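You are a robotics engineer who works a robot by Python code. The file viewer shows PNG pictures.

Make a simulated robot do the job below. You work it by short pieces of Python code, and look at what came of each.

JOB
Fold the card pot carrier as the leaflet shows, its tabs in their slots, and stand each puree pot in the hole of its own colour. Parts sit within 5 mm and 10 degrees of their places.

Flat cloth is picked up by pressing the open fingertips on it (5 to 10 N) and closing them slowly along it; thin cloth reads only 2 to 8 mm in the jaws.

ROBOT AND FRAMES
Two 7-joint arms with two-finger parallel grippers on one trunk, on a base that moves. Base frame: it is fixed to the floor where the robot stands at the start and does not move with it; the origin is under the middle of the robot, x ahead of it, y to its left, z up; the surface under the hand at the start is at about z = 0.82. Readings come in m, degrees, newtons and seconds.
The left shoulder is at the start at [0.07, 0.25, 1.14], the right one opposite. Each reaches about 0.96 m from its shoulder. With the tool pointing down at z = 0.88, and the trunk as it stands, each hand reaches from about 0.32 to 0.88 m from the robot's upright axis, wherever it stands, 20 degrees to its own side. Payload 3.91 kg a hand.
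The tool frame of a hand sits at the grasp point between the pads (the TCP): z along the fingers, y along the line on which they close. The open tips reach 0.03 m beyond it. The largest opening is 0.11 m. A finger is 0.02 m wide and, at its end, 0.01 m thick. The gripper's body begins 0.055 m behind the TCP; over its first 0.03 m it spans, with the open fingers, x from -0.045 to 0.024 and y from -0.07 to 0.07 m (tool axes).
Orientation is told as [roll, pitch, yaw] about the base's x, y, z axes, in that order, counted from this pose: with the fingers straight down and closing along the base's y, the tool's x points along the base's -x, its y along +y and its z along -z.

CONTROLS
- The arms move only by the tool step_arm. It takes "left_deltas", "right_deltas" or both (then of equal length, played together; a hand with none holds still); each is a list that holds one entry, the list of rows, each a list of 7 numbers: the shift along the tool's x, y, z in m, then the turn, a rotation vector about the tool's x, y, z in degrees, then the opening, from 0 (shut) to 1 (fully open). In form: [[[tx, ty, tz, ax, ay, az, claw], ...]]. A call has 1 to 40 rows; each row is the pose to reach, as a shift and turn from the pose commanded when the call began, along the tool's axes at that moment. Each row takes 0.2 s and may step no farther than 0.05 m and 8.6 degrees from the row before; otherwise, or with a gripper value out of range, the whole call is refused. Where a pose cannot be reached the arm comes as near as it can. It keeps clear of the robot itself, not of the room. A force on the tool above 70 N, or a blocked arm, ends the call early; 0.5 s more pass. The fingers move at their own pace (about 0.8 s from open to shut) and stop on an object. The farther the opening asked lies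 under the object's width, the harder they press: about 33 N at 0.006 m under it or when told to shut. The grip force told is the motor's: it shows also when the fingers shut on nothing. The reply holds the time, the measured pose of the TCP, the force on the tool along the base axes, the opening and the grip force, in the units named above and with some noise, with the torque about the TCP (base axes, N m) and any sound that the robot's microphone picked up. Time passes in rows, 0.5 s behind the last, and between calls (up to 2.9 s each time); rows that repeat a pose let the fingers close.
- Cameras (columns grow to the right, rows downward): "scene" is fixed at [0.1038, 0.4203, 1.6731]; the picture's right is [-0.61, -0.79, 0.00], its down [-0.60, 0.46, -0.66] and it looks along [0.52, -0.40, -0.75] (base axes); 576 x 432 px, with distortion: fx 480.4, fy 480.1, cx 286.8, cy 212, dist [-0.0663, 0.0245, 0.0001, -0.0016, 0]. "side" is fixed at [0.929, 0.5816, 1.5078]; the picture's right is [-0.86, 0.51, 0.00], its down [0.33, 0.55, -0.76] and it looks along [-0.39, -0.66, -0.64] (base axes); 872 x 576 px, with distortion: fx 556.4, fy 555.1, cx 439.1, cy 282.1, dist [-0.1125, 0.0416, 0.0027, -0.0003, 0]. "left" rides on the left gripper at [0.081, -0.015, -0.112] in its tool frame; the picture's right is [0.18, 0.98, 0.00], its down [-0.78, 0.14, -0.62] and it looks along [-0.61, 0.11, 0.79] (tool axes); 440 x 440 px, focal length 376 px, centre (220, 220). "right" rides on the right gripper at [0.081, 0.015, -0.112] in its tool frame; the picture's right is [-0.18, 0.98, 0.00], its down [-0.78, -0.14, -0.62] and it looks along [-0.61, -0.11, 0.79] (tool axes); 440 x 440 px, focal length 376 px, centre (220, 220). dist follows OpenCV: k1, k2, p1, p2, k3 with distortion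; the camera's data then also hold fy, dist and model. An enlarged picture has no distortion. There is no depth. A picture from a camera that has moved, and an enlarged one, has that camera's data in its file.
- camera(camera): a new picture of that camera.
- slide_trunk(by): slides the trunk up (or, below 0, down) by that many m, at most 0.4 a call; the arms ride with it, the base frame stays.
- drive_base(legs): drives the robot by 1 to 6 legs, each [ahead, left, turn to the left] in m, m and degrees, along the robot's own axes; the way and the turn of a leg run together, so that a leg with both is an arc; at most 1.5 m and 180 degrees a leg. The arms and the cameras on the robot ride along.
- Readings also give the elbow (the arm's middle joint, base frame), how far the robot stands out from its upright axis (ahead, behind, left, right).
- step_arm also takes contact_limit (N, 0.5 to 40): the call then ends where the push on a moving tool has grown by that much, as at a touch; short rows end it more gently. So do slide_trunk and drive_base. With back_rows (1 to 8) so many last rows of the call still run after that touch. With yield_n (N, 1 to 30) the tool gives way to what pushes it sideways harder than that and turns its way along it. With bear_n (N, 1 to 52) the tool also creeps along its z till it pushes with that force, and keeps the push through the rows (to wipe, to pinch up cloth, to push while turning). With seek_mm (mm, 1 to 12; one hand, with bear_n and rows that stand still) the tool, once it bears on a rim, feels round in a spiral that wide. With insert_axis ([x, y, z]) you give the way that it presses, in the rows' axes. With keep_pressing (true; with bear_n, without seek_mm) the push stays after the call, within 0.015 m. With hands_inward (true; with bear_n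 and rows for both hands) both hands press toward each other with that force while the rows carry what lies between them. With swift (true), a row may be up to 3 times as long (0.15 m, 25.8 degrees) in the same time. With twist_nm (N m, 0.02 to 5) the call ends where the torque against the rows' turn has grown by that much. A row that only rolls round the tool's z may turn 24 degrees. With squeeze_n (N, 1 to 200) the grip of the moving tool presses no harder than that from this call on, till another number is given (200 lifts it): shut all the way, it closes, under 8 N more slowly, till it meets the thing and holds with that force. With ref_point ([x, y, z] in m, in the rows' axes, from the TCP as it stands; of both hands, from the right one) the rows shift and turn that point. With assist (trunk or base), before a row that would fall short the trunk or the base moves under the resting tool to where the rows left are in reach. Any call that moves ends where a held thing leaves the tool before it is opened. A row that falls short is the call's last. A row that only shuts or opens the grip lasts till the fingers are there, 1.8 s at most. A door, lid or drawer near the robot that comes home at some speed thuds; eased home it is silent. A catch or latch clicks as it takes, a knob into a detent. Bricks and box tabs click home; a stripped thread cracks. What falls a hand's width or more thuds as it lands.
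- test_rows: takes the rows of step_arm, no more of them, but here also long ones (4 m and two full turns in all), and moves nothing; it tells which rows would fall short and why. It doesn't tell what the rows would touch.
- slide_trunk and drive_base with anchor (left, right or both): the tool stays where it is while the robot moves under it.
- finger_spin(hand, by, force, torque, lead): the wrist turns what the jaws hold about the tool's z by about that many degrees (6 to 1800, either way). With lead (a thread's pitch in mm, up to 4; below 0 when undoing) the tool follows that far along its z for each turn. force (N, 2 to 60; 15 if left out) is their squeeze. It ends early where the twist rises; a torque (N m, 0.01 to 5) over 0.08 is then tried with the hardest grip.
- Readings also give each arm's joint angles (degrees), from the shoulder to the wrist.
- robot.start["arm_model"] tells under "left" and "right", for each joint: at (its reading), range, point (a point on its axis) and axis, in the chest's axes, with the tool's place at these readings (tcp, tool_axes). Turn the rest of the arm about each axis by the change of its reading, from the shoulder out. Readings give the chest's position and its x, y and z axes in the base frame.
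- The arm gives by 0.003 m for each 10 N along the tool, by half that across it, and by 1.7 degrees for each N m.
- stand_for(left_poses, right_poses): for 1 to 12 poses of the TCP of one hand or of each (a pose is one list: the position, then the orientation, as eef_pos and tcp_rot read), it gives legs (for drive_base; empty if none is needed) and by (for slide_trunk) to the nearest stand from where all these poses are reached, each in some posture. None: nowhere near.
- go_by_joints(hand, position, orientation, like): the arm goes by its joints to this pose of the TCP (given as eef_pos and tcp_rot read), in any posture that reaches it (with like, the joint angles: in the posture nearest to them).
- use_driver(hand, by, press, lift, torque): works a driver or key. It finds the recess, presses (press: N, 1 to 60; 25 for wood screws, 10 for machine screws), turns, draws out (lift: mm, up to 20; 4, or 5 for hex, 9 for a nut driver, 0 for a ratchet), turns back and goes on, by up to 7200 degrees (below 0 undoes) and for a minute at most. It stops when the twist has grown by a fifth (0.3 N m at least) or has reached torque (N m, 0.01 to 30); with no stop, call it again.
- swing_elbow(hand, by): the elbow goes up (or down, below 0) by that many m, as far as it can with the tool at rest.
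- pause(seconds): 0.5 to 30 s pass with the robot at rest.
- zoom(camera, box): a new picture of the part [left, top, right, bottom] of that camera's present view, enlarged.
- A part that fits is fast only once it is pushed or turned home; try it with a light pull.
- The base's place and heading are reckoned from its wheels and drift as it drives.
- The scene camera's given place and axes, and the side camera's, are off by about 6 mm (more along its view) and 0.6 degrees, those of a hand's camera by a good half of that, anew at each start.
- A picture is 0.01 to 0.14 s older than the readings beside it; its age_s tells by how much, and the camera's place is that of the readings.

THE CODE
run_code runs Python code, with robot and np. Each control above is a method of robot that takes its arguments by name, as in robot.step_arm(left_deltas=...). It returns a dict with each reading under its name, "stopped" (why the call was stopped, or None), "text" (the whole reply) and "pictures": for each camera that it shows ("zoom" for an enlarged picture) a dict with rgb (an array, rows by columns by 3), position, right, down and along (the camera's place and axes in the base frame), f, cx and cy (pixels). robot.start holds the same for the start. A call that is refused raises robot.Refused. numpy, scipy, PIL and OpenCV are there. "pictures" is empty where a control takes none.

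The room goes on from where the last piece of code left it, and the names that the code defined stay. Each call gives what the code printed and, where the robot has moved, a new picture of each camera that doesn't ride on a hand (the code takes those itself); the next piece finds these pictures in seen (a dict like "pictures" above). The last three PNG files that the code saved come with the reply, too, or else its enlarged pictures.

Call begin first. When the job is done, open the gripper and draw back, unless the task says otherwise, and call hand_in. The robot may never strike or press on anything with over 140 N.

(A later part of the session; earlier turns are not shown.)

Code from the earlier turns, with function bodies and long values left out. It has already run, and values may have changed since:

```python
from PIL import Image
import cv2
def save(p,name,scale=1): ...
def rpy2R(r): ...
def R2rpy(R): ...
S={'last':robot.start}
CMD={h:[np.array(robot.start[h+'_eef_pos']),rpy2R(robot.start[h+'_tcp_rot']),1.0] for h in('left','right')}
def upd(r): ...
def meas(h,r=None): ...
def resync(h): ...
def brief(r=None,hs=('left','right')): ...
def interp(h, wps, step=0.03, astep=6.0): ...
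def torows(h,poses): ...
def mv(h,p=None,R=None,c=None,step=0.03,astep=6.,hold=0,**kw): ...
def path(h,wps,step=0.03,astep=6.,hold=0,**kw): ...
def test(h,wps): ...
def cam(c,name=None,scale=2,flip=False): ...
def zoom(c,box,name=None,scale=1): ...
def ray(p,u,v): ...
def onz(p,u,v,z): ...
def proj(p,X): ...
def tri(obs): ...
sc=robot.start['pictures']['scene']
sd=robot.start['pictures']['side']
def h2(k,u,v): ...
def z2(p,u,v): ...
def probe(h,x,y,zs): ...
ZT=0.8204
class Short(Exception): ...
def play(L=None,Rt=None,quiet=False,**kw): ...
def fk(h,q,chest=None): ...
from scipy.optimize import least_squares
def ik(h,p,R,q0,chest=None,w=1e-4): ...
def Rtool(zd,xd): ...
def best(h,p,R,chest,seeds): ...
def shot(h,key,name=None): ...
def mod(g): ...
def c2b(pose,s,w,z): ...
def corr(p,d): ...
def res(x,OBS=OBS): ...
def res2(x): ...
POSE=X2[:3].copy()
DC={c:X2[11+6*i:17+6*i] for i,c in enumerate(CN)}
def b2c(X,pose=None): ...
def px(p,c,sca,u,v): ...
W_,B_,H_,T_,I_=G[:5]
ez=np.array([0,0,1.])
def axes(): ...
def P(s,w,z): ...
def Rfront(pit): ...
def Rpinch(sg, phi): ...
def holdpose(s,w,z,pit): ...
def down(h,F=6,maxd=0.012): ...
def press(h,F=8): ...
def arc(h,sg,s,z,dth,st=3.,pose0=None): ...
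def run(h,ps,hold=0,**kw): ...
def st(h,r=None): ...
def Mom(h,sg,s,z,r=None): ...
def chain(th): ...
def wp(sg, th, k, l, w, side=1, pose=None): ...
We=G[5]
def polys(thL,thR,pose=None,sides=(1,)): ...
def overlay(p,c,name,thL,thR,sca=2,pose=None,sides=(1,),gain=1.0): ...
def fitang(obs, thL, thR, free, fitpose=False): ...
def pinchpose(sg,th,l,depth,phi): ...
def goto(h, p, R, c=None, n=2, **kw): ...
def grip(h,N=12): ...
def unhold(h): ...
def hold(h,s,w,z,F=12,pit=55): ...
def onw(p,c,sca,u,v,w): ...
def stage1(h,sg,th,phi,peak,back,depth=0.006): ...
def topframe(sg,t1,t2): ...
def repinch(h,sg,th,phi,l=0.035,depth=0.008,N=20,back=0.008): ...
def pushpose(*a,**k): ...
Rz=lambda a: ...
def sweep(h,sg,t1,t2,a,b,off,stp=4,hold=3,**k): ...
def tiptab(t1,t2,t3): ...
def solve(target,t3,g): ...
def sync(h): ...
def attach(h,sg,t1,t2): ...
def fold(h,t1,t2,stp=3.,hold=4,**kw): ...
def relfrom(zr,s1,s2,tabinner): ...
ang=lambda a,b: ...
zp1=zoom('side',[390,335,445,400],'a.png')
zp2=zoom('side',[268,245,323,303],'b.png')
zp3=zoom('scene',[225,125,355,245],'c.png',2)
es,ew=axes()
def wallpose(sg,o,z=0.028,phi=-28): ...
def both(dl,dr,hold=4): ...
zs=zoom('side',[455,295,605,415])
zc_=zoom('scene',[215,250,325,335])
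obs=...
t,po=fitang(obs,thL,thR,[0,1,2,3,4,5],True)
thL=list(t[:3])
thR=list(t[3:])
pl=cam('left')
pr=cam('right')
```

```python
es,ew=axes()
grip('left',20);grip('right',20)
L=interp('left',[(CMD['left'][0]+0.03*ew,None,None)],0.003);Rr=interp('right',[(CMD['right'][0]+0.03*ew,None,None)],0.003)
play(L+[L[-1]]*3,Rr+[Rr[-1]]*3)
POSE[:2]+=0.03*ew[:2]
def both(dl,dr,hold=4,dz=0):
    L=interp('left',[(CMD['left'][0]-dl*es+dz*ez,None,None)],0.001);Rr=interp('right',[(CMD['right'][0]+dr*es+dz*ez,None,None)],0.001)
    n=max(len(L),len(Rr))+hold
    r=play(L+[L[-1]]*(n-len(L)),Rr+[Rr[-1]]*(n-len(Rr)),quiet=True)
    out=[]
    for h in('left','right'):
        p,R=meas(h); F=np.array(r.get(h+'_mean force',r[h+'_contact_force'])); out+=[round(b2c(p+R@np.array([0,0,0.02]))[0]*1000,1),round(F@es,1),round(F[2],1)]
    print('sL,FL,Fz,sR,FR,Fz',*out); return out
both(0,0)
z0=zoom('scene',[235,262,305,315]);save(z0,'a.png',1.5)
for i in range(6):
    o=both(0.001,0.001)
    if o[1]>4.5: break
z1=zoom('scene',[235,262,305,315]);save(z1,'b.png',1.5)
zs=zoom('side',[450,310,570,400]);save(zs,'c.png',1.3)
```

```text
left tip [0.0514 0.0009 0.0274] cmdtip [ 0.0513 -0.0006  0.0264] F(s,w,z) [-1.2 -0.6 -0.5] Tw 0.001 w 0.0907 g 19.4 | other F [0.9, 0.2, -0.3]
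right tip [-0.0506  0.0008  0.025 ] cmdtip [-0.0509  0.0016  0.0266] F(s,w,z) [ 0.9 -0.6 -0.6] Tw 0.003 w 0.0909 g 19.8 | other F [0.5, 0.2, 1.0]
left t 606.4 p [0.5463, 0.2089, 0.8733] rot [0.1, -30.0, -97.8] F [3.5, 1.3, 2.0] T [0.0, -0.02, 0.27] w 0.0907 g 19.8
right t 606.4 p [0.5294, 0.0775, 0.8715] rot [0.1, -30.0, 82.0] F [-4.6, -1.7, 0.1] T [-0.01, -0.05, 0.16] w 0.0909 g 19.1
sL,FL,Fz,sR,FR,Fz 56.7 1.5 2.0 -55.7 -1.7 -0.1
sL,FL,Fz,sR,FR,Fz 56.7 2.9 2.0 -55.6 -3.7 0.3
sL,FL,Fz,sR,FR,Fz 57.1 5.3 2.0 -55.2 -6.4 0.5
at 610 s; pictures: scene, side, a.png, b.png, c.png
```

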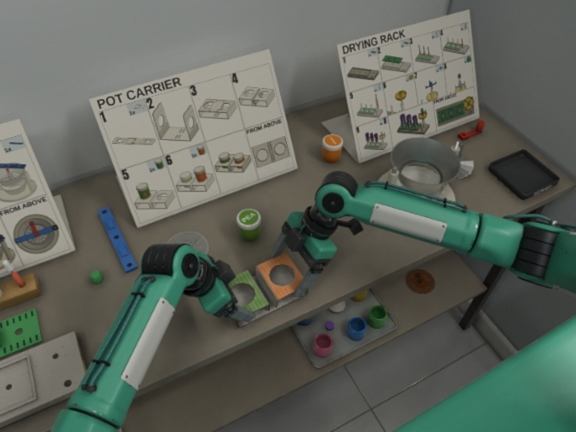

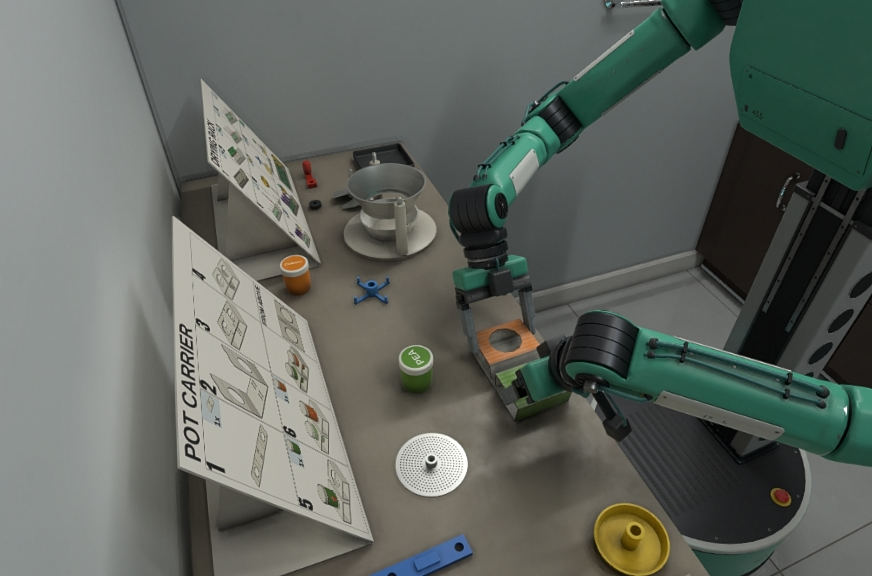

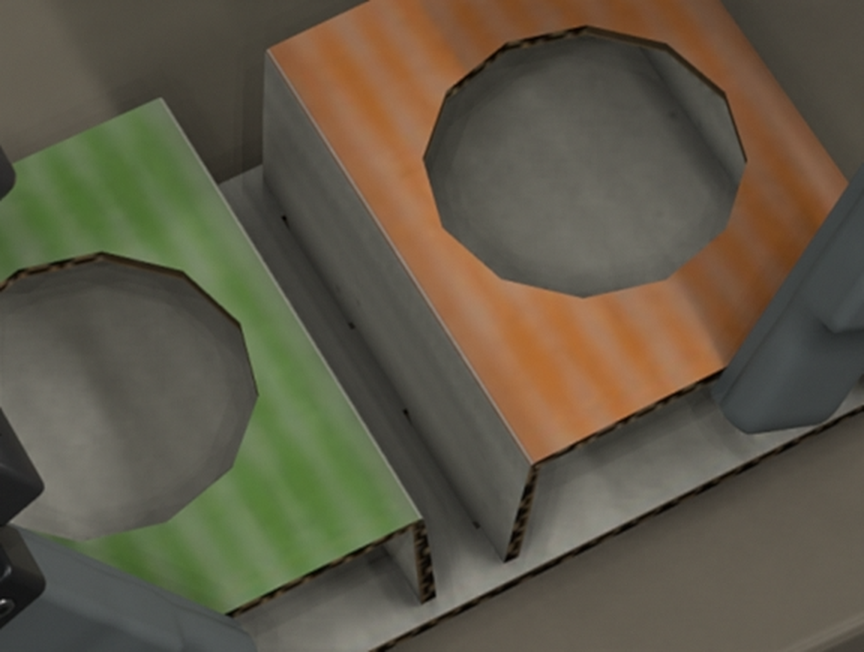

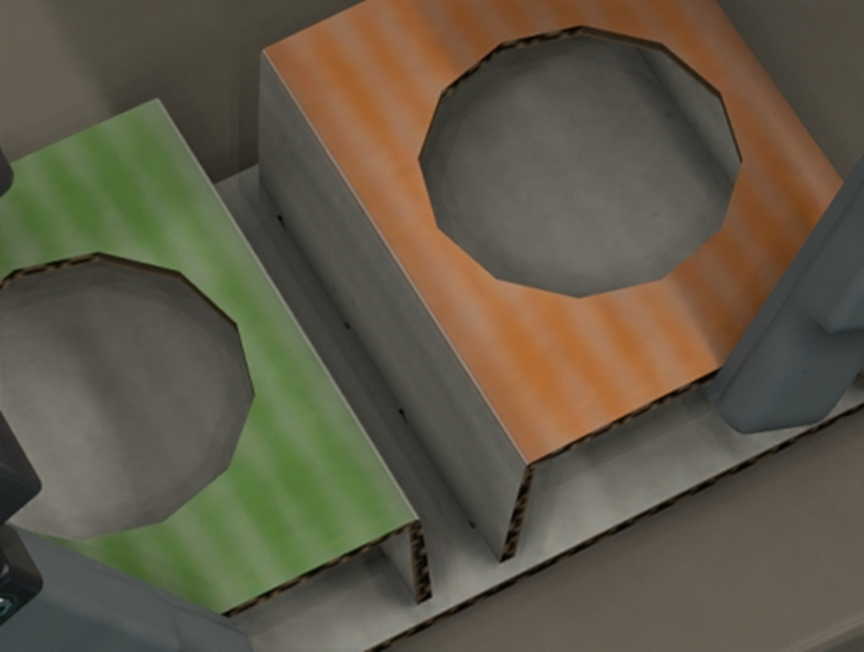

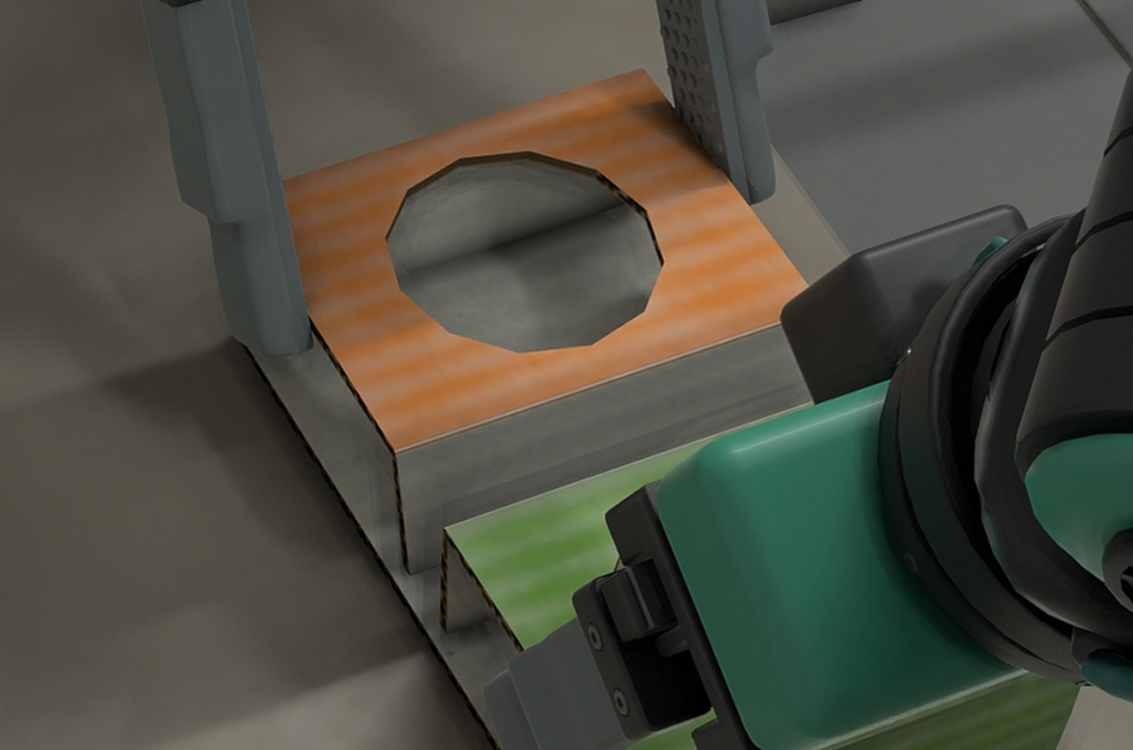

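```python
both(-0.0025,-0.0025,hold=2)
L=interp('left',[(None,None,1.0)]);Rr=interp('right',[(None,None,1.0)])
play(L*5,Rr*5,quiet=True)
L=interp('left',[(CMD['left'][0]+0.06*ez+0.02*es,None,None),(P(0.24,0,0.2),Rpinch(1,0),None)]);Rr=interp('right',[(CMD['right'][0]+0.06*ez-0.02*es,None,None),(P(-0.16,-0.02,0.16),Rpinch(-1,-10),None)])
play(L,Rr,quiet=True); sync('left'); sync('right')
mv('right',P(-0.10,-0.15,0.13),Rfront(45),quiet=True)
R=Rfront(55)
def campose(h,C,R): return C-R@np.array([0.081,0.015 if h=='right' else -0.015,-0.112])
goto('right',campose('right',P(0.045,-0.235,0.022),R),R); st('right')
pr=cam('right'); print(proj(corr(pr,DC['right']),[P(0.085,-W_/2,0),P(0.0,-W_/2,0.036)]))
zr=zoom('right',[120,110,320,310]); save(zr,'a.png',2.5)
goto('right',campose('right',P(-0.04,-0.235,0.022),R),R)
zr2=zoom('right',[120,110,320,310]); save(zr2,'b.png',2.5)
```

```text
sL,FL,Fz,sR,FR,Fz 57.3 -0.2 2.5 -54.9 -0.8 1.6
right tip [ 0.0294 -0.073   0.0068] cmdtip [ 0.0302 -0.0681  0.0078] F(s,w,z) [ 1.1 -7.4 -0.1] Tw 0.022 w 0.1096 g 0.1 | other F [0.3, 0.1, 0.1]
[[339.5523 146.2057]
 [177.9494 242.5974]]
at 628 s; pictures: scene, side, a.png, b.png
```

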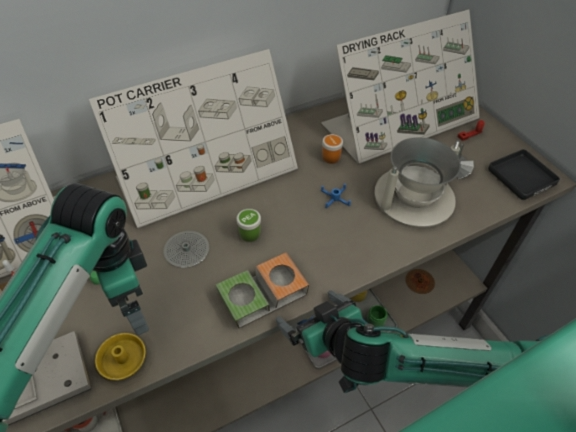

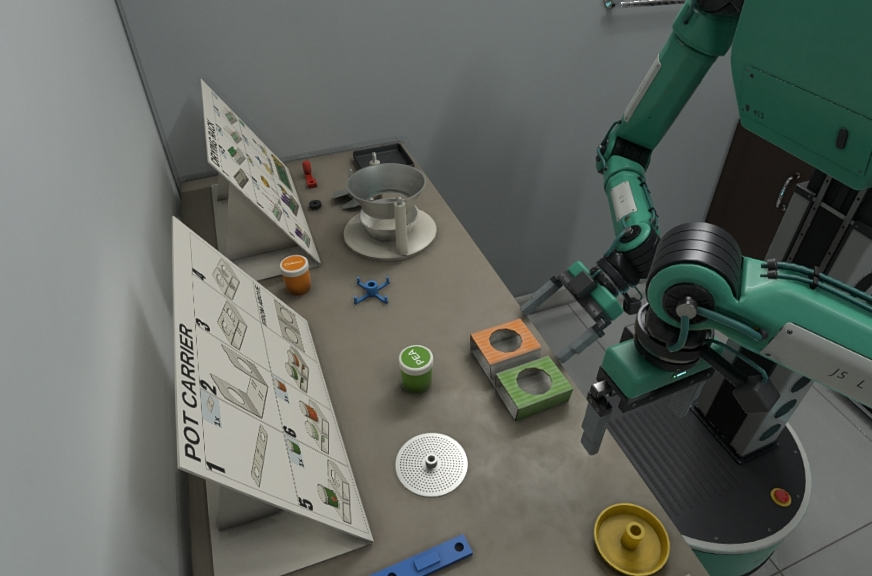

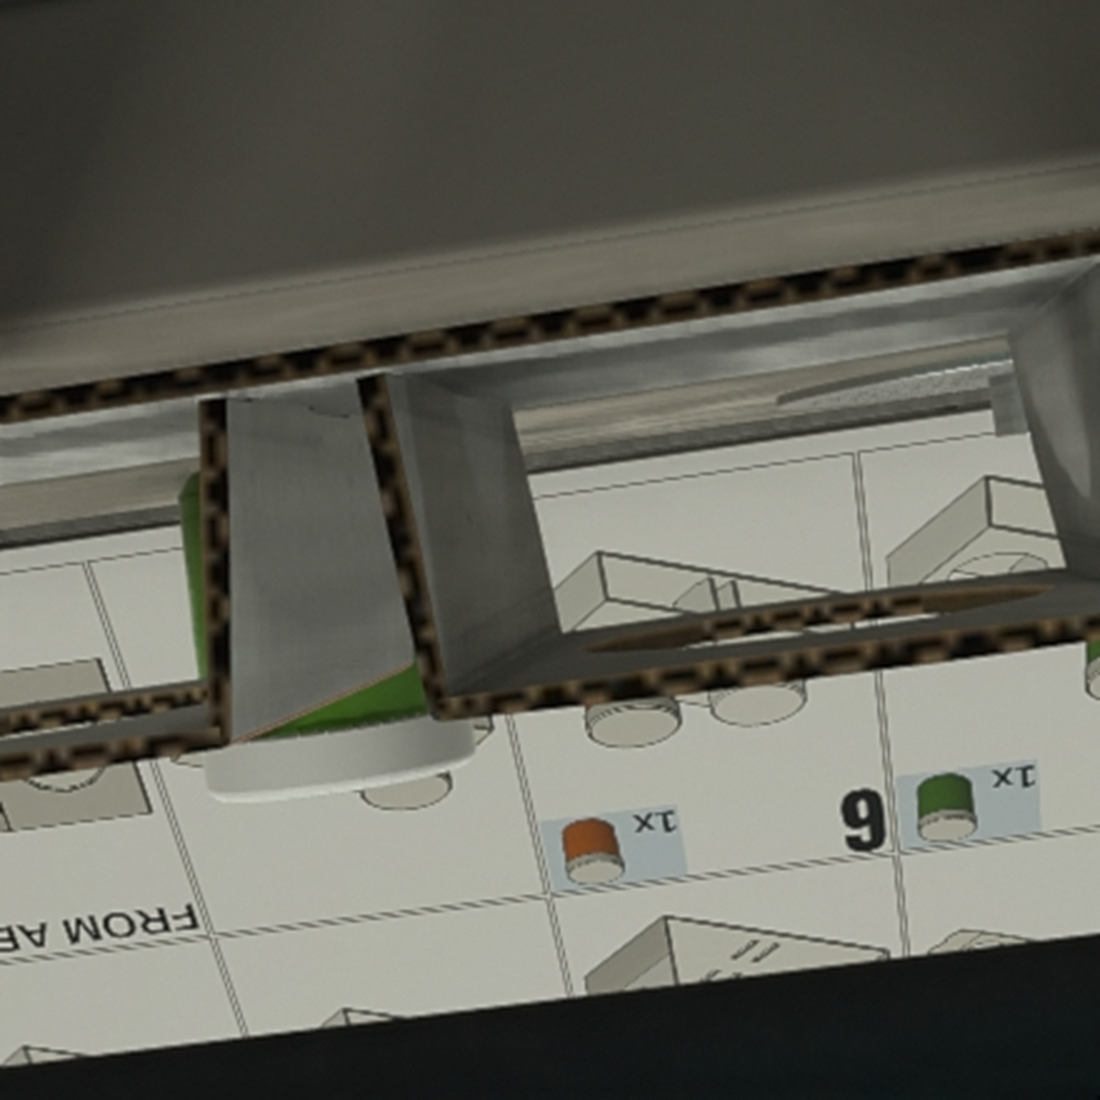

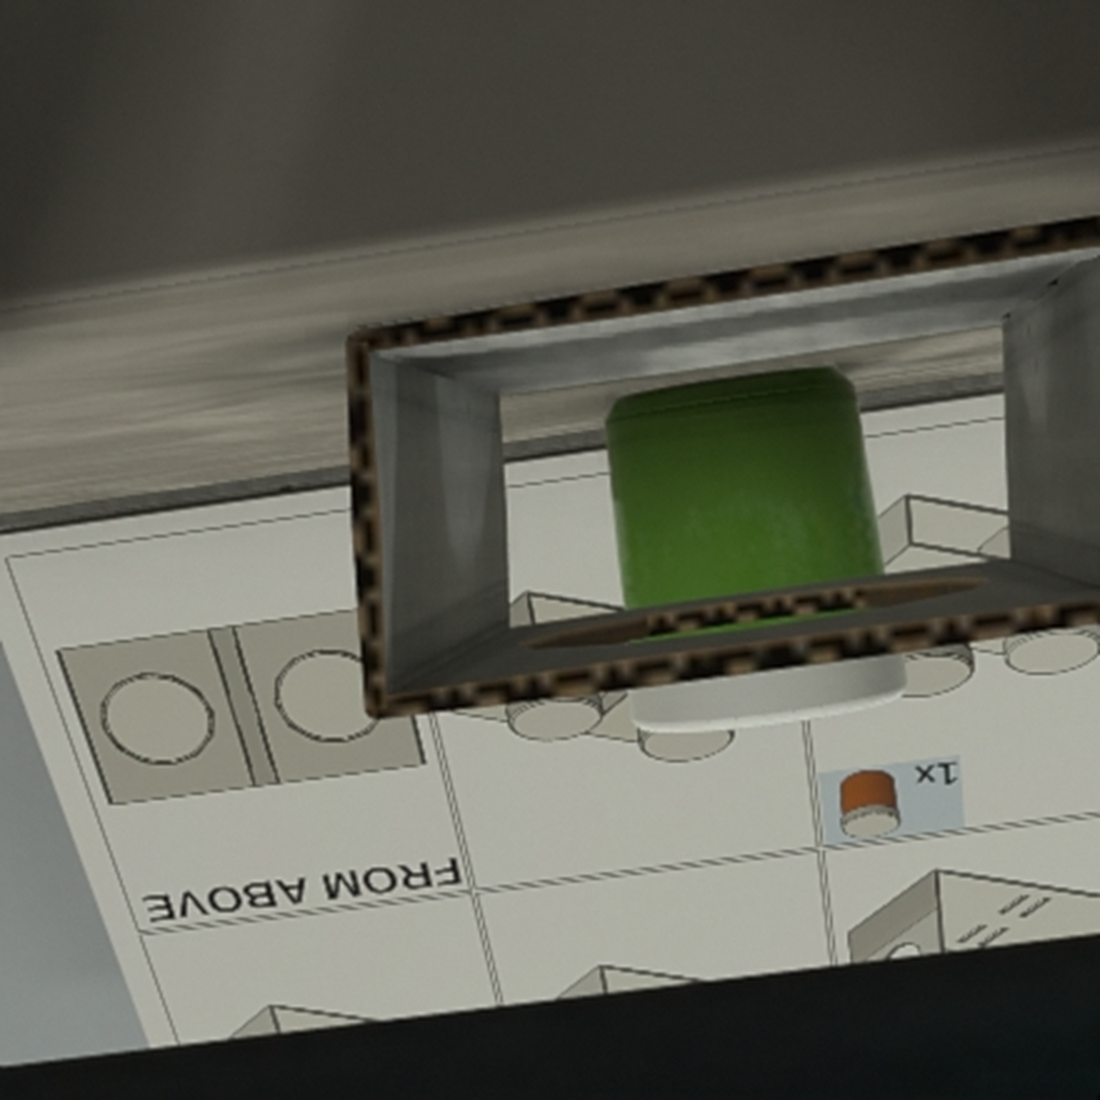

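```python
brief(hs=('right',))
mv('right',CMD['right'][0]-0.03*ew+0.015*ez,hold=3); sync('right')
goto('right',campose('right',P(0.045,-0.255,0.035),R),R); st('right')
pr=cam('right'); uv=proj(corr(pr,DC['right']),[P(0.088,-W_/2,0),P(-0.012,-W_/2,0.036)]);print(uv)
zr=zoom('right',[160,70,350,260]); save(zr,'a.png',2.5)
zs=zoom('side',[460,312,590,425]);save(zs,'b.png',1.5)
```

```text
right t 628.3 p [0.4331, 0.102, 0.8448] rot [-0.8, -55.1, -7.3] F [-2.3, 0.7, 2.9] T [-0.19, 0.0, 0.15] w 0.1096 g 0.0
right t 630.0 p [0.4049, 0.1059, 0.8602] rot [-0.4, -55.2, -7.9] F [0.7, 0.6, -0.6] T [-0.01, 0.02, 0.0] w 0.1096 g 0.0
right tip [ 0.0307 -0.0937  0.0197] cmdtip [ 0.0301 -0.0917  0.0195] F(s,w,z) [ 0.1 -0.4  0.4] Tw -0.024 w 0.1096 g 0.1 | other F [0.4, -0.4, 0.7]
[[331.6141 127.1738]
 [158.1394 220.8127]]
at 634 s; pictures: scene, side, a.png, b.png
```

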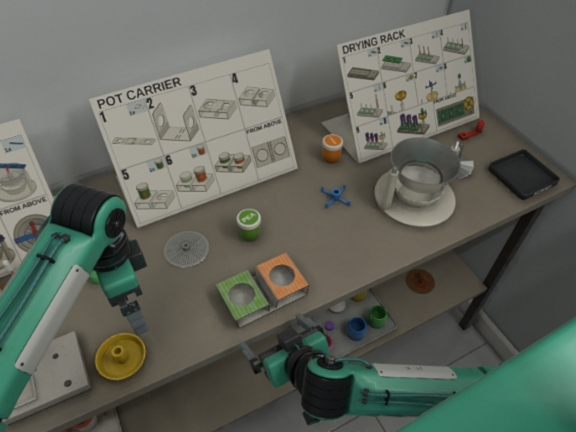

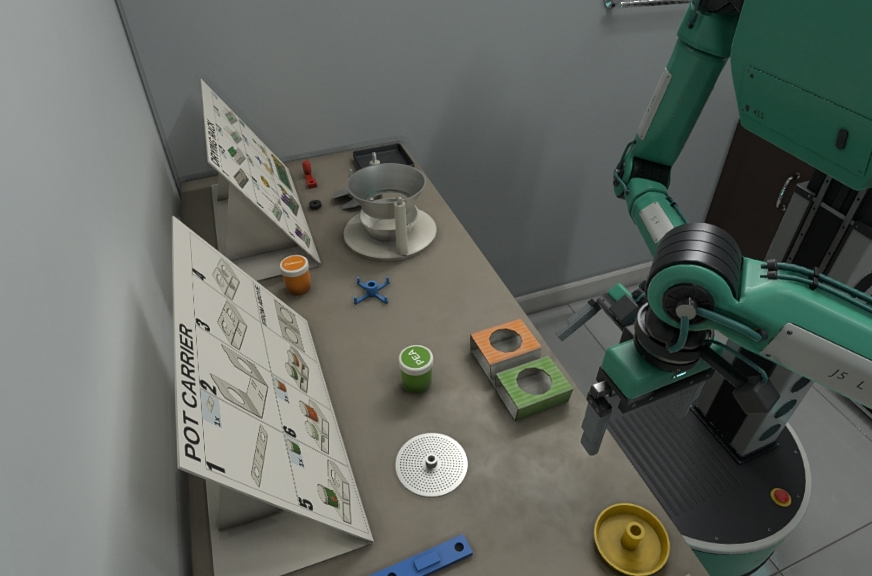

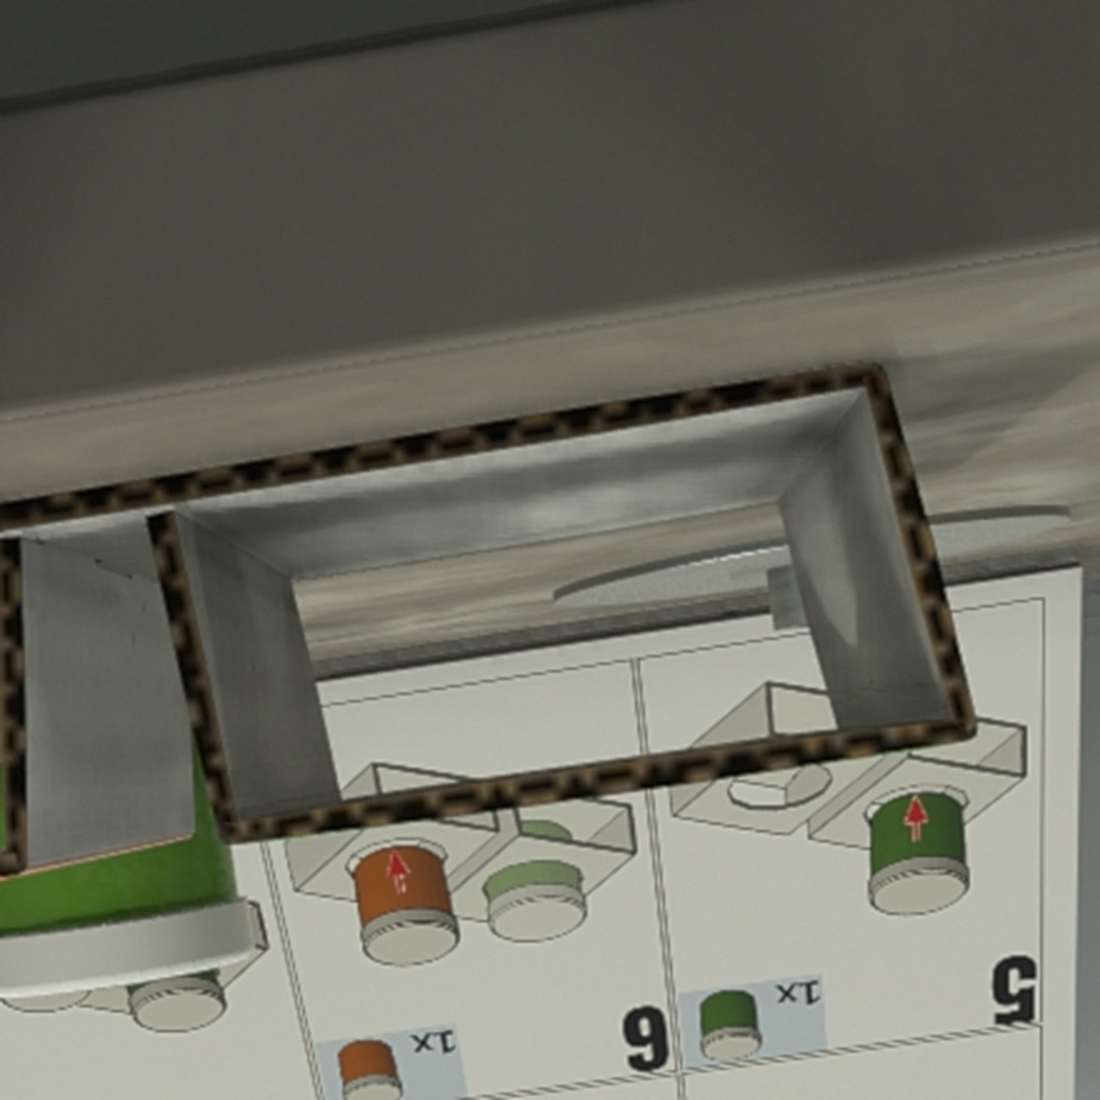

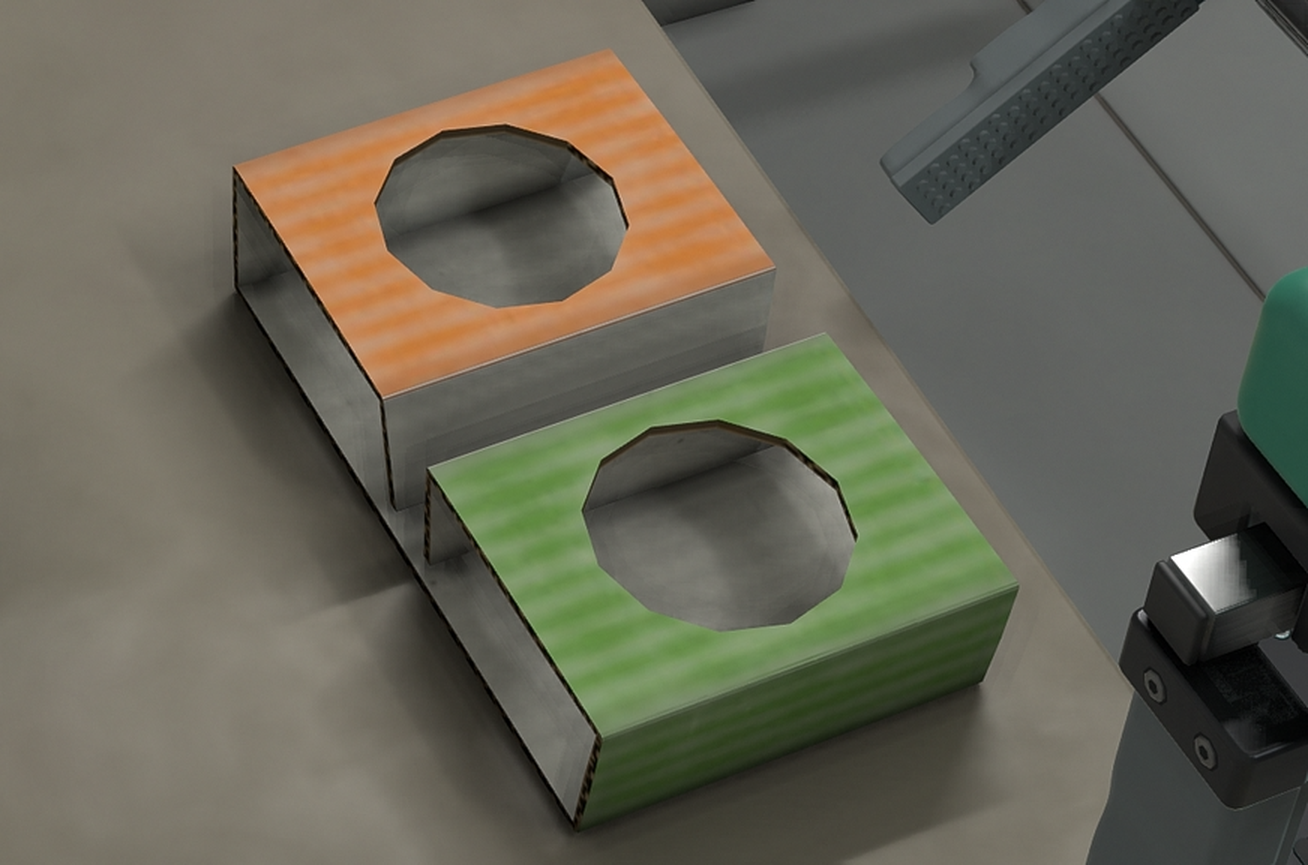

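```python
Q={n:onw(zr,'right',2.5,*uv,w) for n,uv,w in[('b0',(0,532),-W_/2),('b1',(864,389),-W_/2),('w2',(950,716),-W_/2),('t3',(236,820),-W_/2),('o1',(882,372),-W_/2),('o2',(975,722),-W_/2),('f4',(175,511),-We/2)]}
for k,v in Q.items(): print(k,v)
b=ang('b0','b1'); print('base',b,'wall',ang('b1','w2')-b,ang('o1','o2')-b,'top',ang('t3','w2')-b,'flap',ang('f4','t3')-b)
obs=[(zs,'side',1.5,(234,167),(-1,1,0,W_/2,-1)),(zs,'side',1.5,(610,49),(-1,1,0,-W_/2,-1)),(zs,'side',1.5,(383,398),(-1,1,T_,W_/2,-1)),(zs,'side',1.5,(773,266),(-1,1,T_,-W_/2,-1)),(zs,'side',1.5,(397,511),(-1,2,I_,We/2,-1)),
(zs,'side',1.5,(431,469),(1,1,T_,W_/2,-1)),(zs,'side',1.5,(826,334),(1,1,T_,-W_/2,-1)),(zs,'side',1.5,(599,733),(1,1,0,W_/2,-1)),(zs,'side',1.5,(1017,583),(1,1,0,-W_/2,-1)),(zs,'side',1.5,(581,825),(1,0,0,W_/2,-1)),(zs,'side',1.5,(983,680),(1,0,0,-W_/2,-1)),(zs,'side',1.5,(431,562),(1,2,I_,We/2,1)),(zs,'side',1.5,(235,287),(-1,0,0,W_/2,-1))]
t,po=fitang(obs,thL,thR,[0,1,2,3,4,5],True); POSE[:]=po; thL=list(t[:3]); thR=list(t[3:])
PEA,e=tri([px(zp1,'side',1,420,195),px(zp3,'scene',2,276,668)]);print(PEA,e)
CAR,e=tri([px(zp2,'side',1,416,182),px(zp3,'scene',2,885,112)]);print(CAR,e)
d=np.linalg.norm(PEA-zp1['position']); 
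print('lid',(576-269)/zp1['f']*((PEA-zp1['position'])@zp1['along']),'body',(566-290)/zp1['f']*((PEA-[0,0,.03]-zp1['position'])@zp1['along']))
print('hole',np.linalg.norm(onz(*px(zs,'side',1.5,582,512),ZT+.0363)-onz(*px(zs,'side',1.5,858,538),ZT+.0363)))
for nm,a,b_ in[('potleaf BR',(631,315),None),('rack BL',(1073,278),None)]: print(nm,onz(*px(zp3,'scene',2,*a),ZT+0.003))
print(tri([px(sc,'scene',1,269,51),px(sd,'side',1,173,216)]),tri([px(sc,'scene',1,337,43),px(sd,'side',1,207,162)]))
```

```text
b0 [-0.0061 -0.0456  0.0037]
b1 [ 0.0758 -0.0456  0.0033]
w2 [ 0.0796 -0.0456  0.034 ]
t3 [ 0.0125 -0.0456  0.0342]
o1 [ 0.0776 -0.0456  0.002 ]
o2 [ 0.0818 -0.0456  0.0349]
f4 [ 0.0105 -0.0429  0.004 ]
base -0.34257542251549267 wall 83.35316497272821 83.19792840873214 top 0.17980265991511765 flap 86.57924883650583
angles [82.7 97.2 83.6 86.6 94.3 84.3] pose [ 0.5379  0.1419 -7.6742] res [ 2.1 -0.2  0.4  0.5 -0.6 -1.5 -0.  -0.3 -2.2  1.6  0.8 -0.2  2.  -0.7  3.6 -0.4  0.  -2.8 -1.5  6.7 -0.5  0.7 -2.1  1.3 -2.3 -6.3]
[0.6825 0.0758 0.8817] [np.float64(5.998227616596686e-05), np.float64(5.998227616602487e-05)]
[ 0.7644 -0.2378  0.8819] [np.float64(0.0005672808532391066), np.float64(0.0005672808532388852)]
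lid 0.052248303369845754 body 0.04806334255293248
hole 0.05366281629532967
potleaf BR [ 0.7854 -0.1435  0.8234]
rack BL [ 0.705  -0.2816  0.8234]
(array([ 0.9305, -0.1657,  1.0819]), [np.float64(0.0017431509228057636), np.float64(0.0017431509228055498)]) (array([ 0.8538, -0.3089,  1.0843]), [np.float64(0.0027199979741218483), np.float64(0.00271999797412193)])
at 634 s; pictures: none, as the robot has not moved
```

```python
es,ew=axes()
goto('right',campose('right',P(0.02,-0.29,0.06),Rfront(55)),Rfront(55))
RL=Rpinch(1,0)
mv('left',[PEA[0],PEA[1]+0.02,1.02],RL,1.0,quiet=True); sync('left')
goto('left',[PEA[0],PEA[1],PEA[2]+0.045],RL); print(S['last']['left_joint angles'])
def drawcyl(p,c,name,C,sca=2,extra=()):
    im=np.array(Image.fromarray(np.asarray(p['rgb']).astype(np.uint8)).resize((int(p['rgb'].shape[1]*sca),int(p['rgb'].shape[0]*sca)),Image.LANCZOS)); q=corr(p,DC[c]); a=np.linspace(0,2*np.pi,60)
    for (cc,r) in [(C,0.0222),(C-[0,0,0.012],0.026),(C-[0,0,0.058],0.024)]+list(extra):
        X=cc+np.stack([r*np.cos(a),r*np.sin(a),0*a],1); uv=(proj(q,X)+.5)*sca-.5
        cv2.polylines(im,[np.round(uv*16).astype(np.int32)],True,(255,0,0),1,cv2.LINE_AA,4)
    Image.fromarray(im).save(name)
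def lidcentre(p,c,guess,col):
    # centre of the coloured label disc, cut with the lid's height
    q=corr(p,DC[c]); im=np.asarray(p['rgb']).astype(np.uint8); hsv=cv2.cvtColor(im,cv2.COLOR_RGB2HSV)
    m=((hsv[...,1]>80)&(np.abs(hsv[...,0].astype(int)-(48 if col=='g' else 14))<16)).astype(np.uint8)
    n,lab=cv2.connectedComponents(m); a=np.linspace(0,2*np.pi,24)
    uv=np.round(proj(q,guess+0.018*np.stack([np.cos(a),np.sin(a),0*a],1))).astype(int); uv=uv[(uv>=0).all(1)&(uv[:,0]<m.shape[1])&(uv[:,1]<m.shape[0])]
    l=lab[uv[:,1],uv[:,0]]; l=np.bincount(l[l>0]).argmax()
    cn=max(cv2.findContours((lab==l).astype(np.uint8),cv2.RETR_EXTERNAL,cv2.CHAIN_APPROX_NONE)[0],key=len)[:,0]
    X=np.array([onz(q,u,v,guess[2]) for u,v in cn[::2]])[:,:2]
    s=least_squares(lambda x:(np.linalg.norm(X-x[:2],axis=1)-x[2])*1000,[*guess[:2],0.022],loss='cauchy',f_scale=0.4); print('disc',s.x,np.median(np.abs(s.fun))); return np.r_[s.x[:2],guess[2]],s.x[2]
pl=cam('left'); drawcyl(pl,'left','a.png',PEA); c,rr=lidcentre(pl,'left',PEA,'g'); print(c-PEA)
```

```text
[66.7, -7.9, -65.0, 32.4, 54.2, -84.5, -51.6]
disc [0.6813 0.0728 0.0216] 0.11493170683061528
[-0.0012 -0.003   0.    ]
at 643 s; pictures: scene, side, a.png
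```

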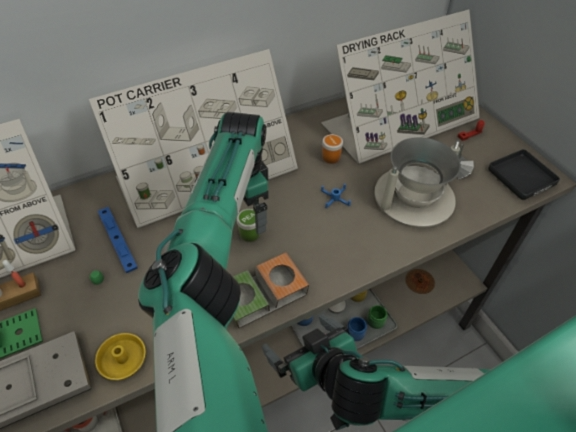

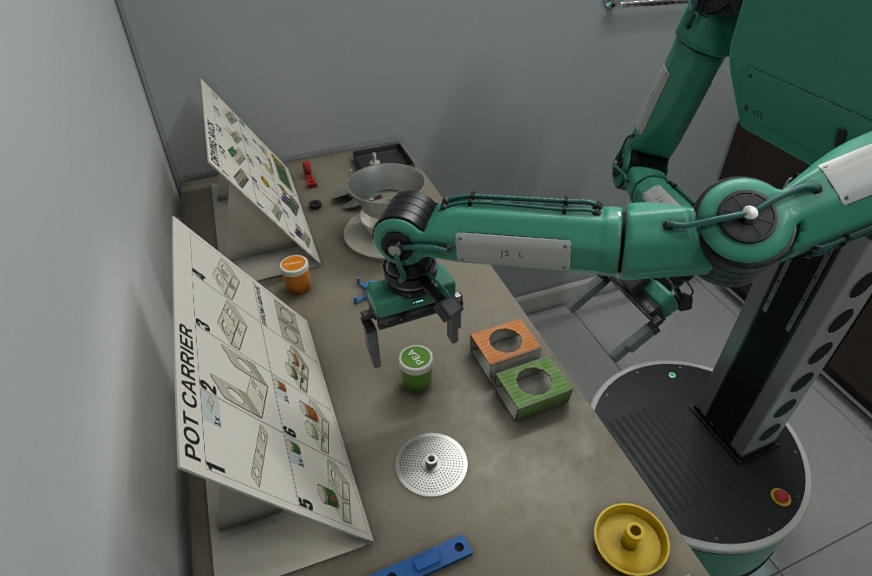

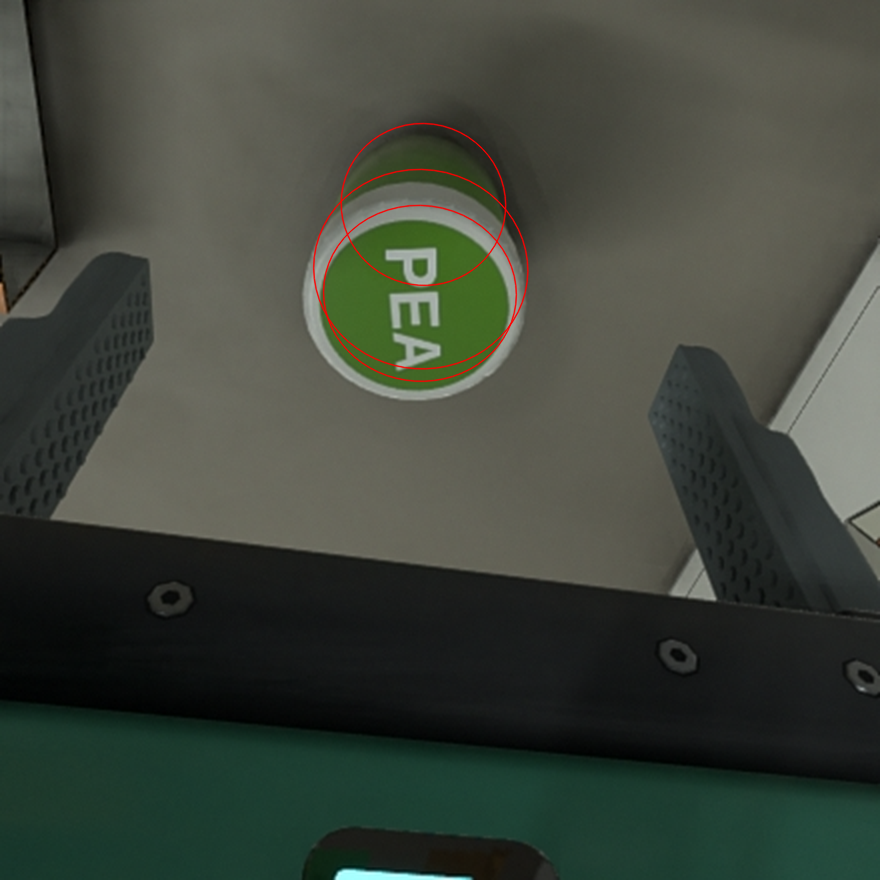

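```python
PEA=np.array([0.6815,0.0735,0.8815])
goto('left',PEA+[0,0,0.011],RL,step=0.01)
r=grip('left',15); g0=meas('left')[0]
mv('left',CMD['left'][0]+[0,0,0.06],step=0.01,hold=4); 
pl=cam('left'); p,R=meas('left'); C=p+R@np.array([0,0,g0[2]-PEA[2]]); drawcyl(pl,'left','a.png',C); c,rr=lidcentre(pl,'left',C,'g'); inh=R.T@(c-p); print(inh)
```

```text
left tip [-0.0479  0.1528  0.0423] cmdtip [-0.0503  0.1534  0.0421] F(s,w,z) [ 0.1 -0.  -0.5] Tw -0.028 w 0.0506 g 12.6 | other F [-0.7, 0.0, -0.2]
left t 654.0 p [0.6823, 0.0743, 0.9519] rot [-0.4, 0.4, -97.6] F [-0.8, -0.3, -0.4] T [-0.01, 0.03, 0.02] w 0.0506 g 12.6
disc [0.682  0.0752 0.0217] 0.10667833355638111
[ 0.0007 -0.0003  0.0112]
at 654 s; pictures: scene, side, a.png
```

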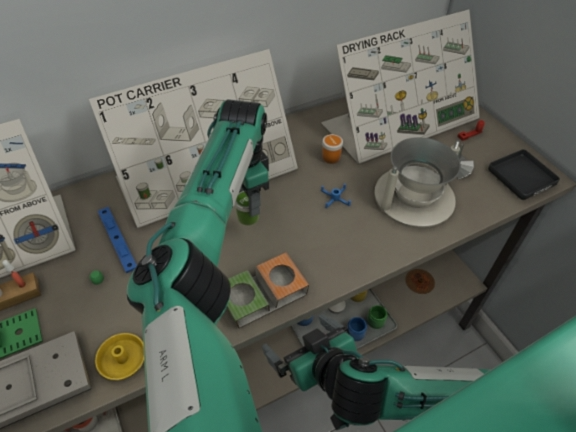

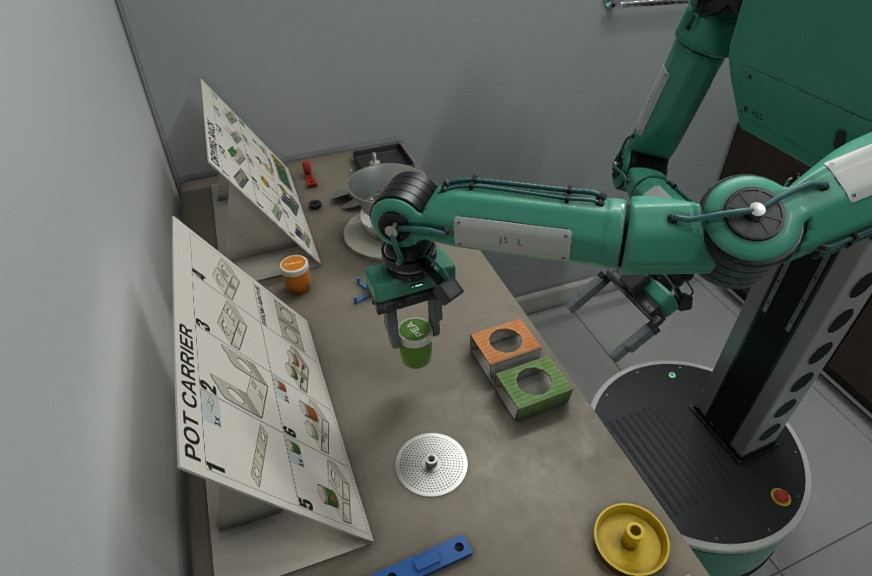

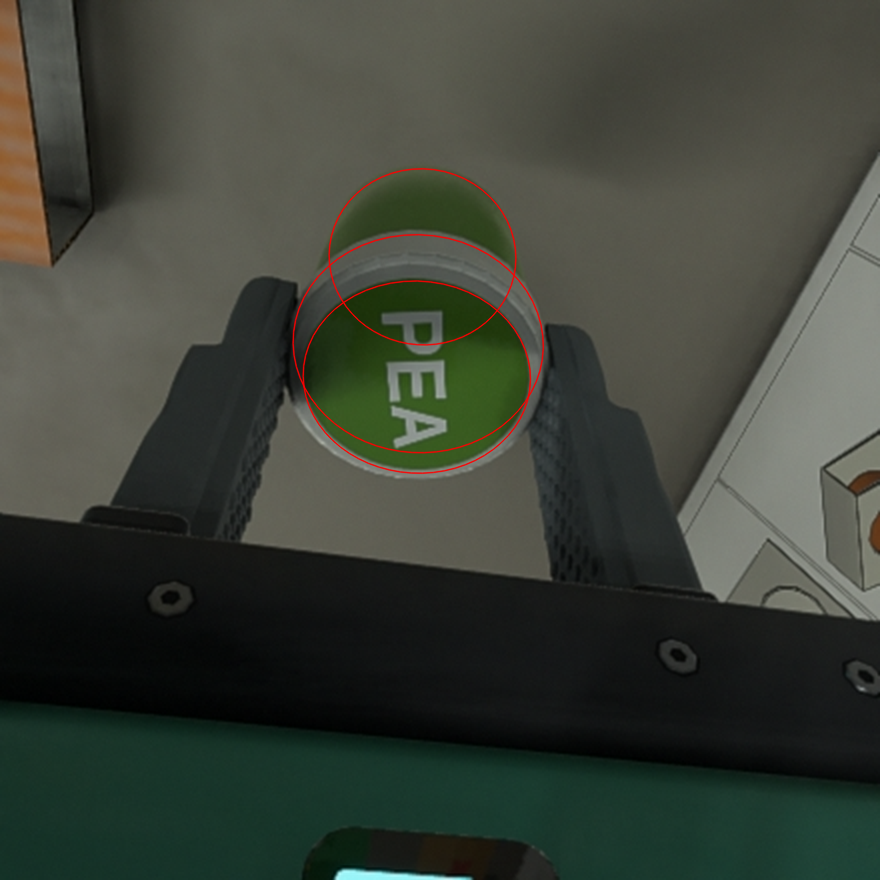

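```python
HP=0.0611
hg=wp(1,thL,1,T_/2,0,-1); print(b2c(hg))
tgt=hg-0.0015*es+[0,0,0.004+HP+0.0112]
mv('left',tgt+[0,0,0.025],RL,step=0.02,hold=2,quiet=True); sync('left')
goto('left',tgt,RL,step=0.008); st('left')
def potpics(h,o,names=('a.png','b.png','c.png'),sg=1,box=[480,335,590,425]):
    p,R=meas(h); C=p+R@inh; hole=wp(sg,thL if sg==1 else thR,1,T_/2,0,-1)
    print('pot',b2c(C),'hole',b2c(hole))
    pl=cam(h); drawcyl(pl,h,names[0],C,extra=[(hole,0.0263)])
    pr=cam(o); uv=proj(corr(pr,DC[o]),hole)[0]; z=zoom(o,[int(uv[0]-100),max(0,int(uv[1]-100)),int(uv[0]+100),max(0,int(uv[1]-100))+200]); drawcyl(z,o,names[1],C,2.2,extra=[(hole,0.0263)])
    zs=zoom('side',box); drawcyl(zs,'side',names[2],C,1.3,extra=[(hole,0.0263)])
    return pl,z,zs
pl,zr,zs=potpics('left','right')
```

```text
[0.0466 0.     0.036 ]
left tip [ 0.0456 -0.0008  0.0818] cmdtip [ 0.0453 -0.0013  0.0822] F(s,w,z) [-0.5 -0.5 -0.9] Tw -0.026 w 0.0506 g 12.3 | other F [-0.4, 0.4, -0.2]
pot [ 0.0463 -0.0011  0.1006] hole [0.0466 0.     0.036 ]
at 661 s; pictures: scene, side, a.png, b.png, c.png
```

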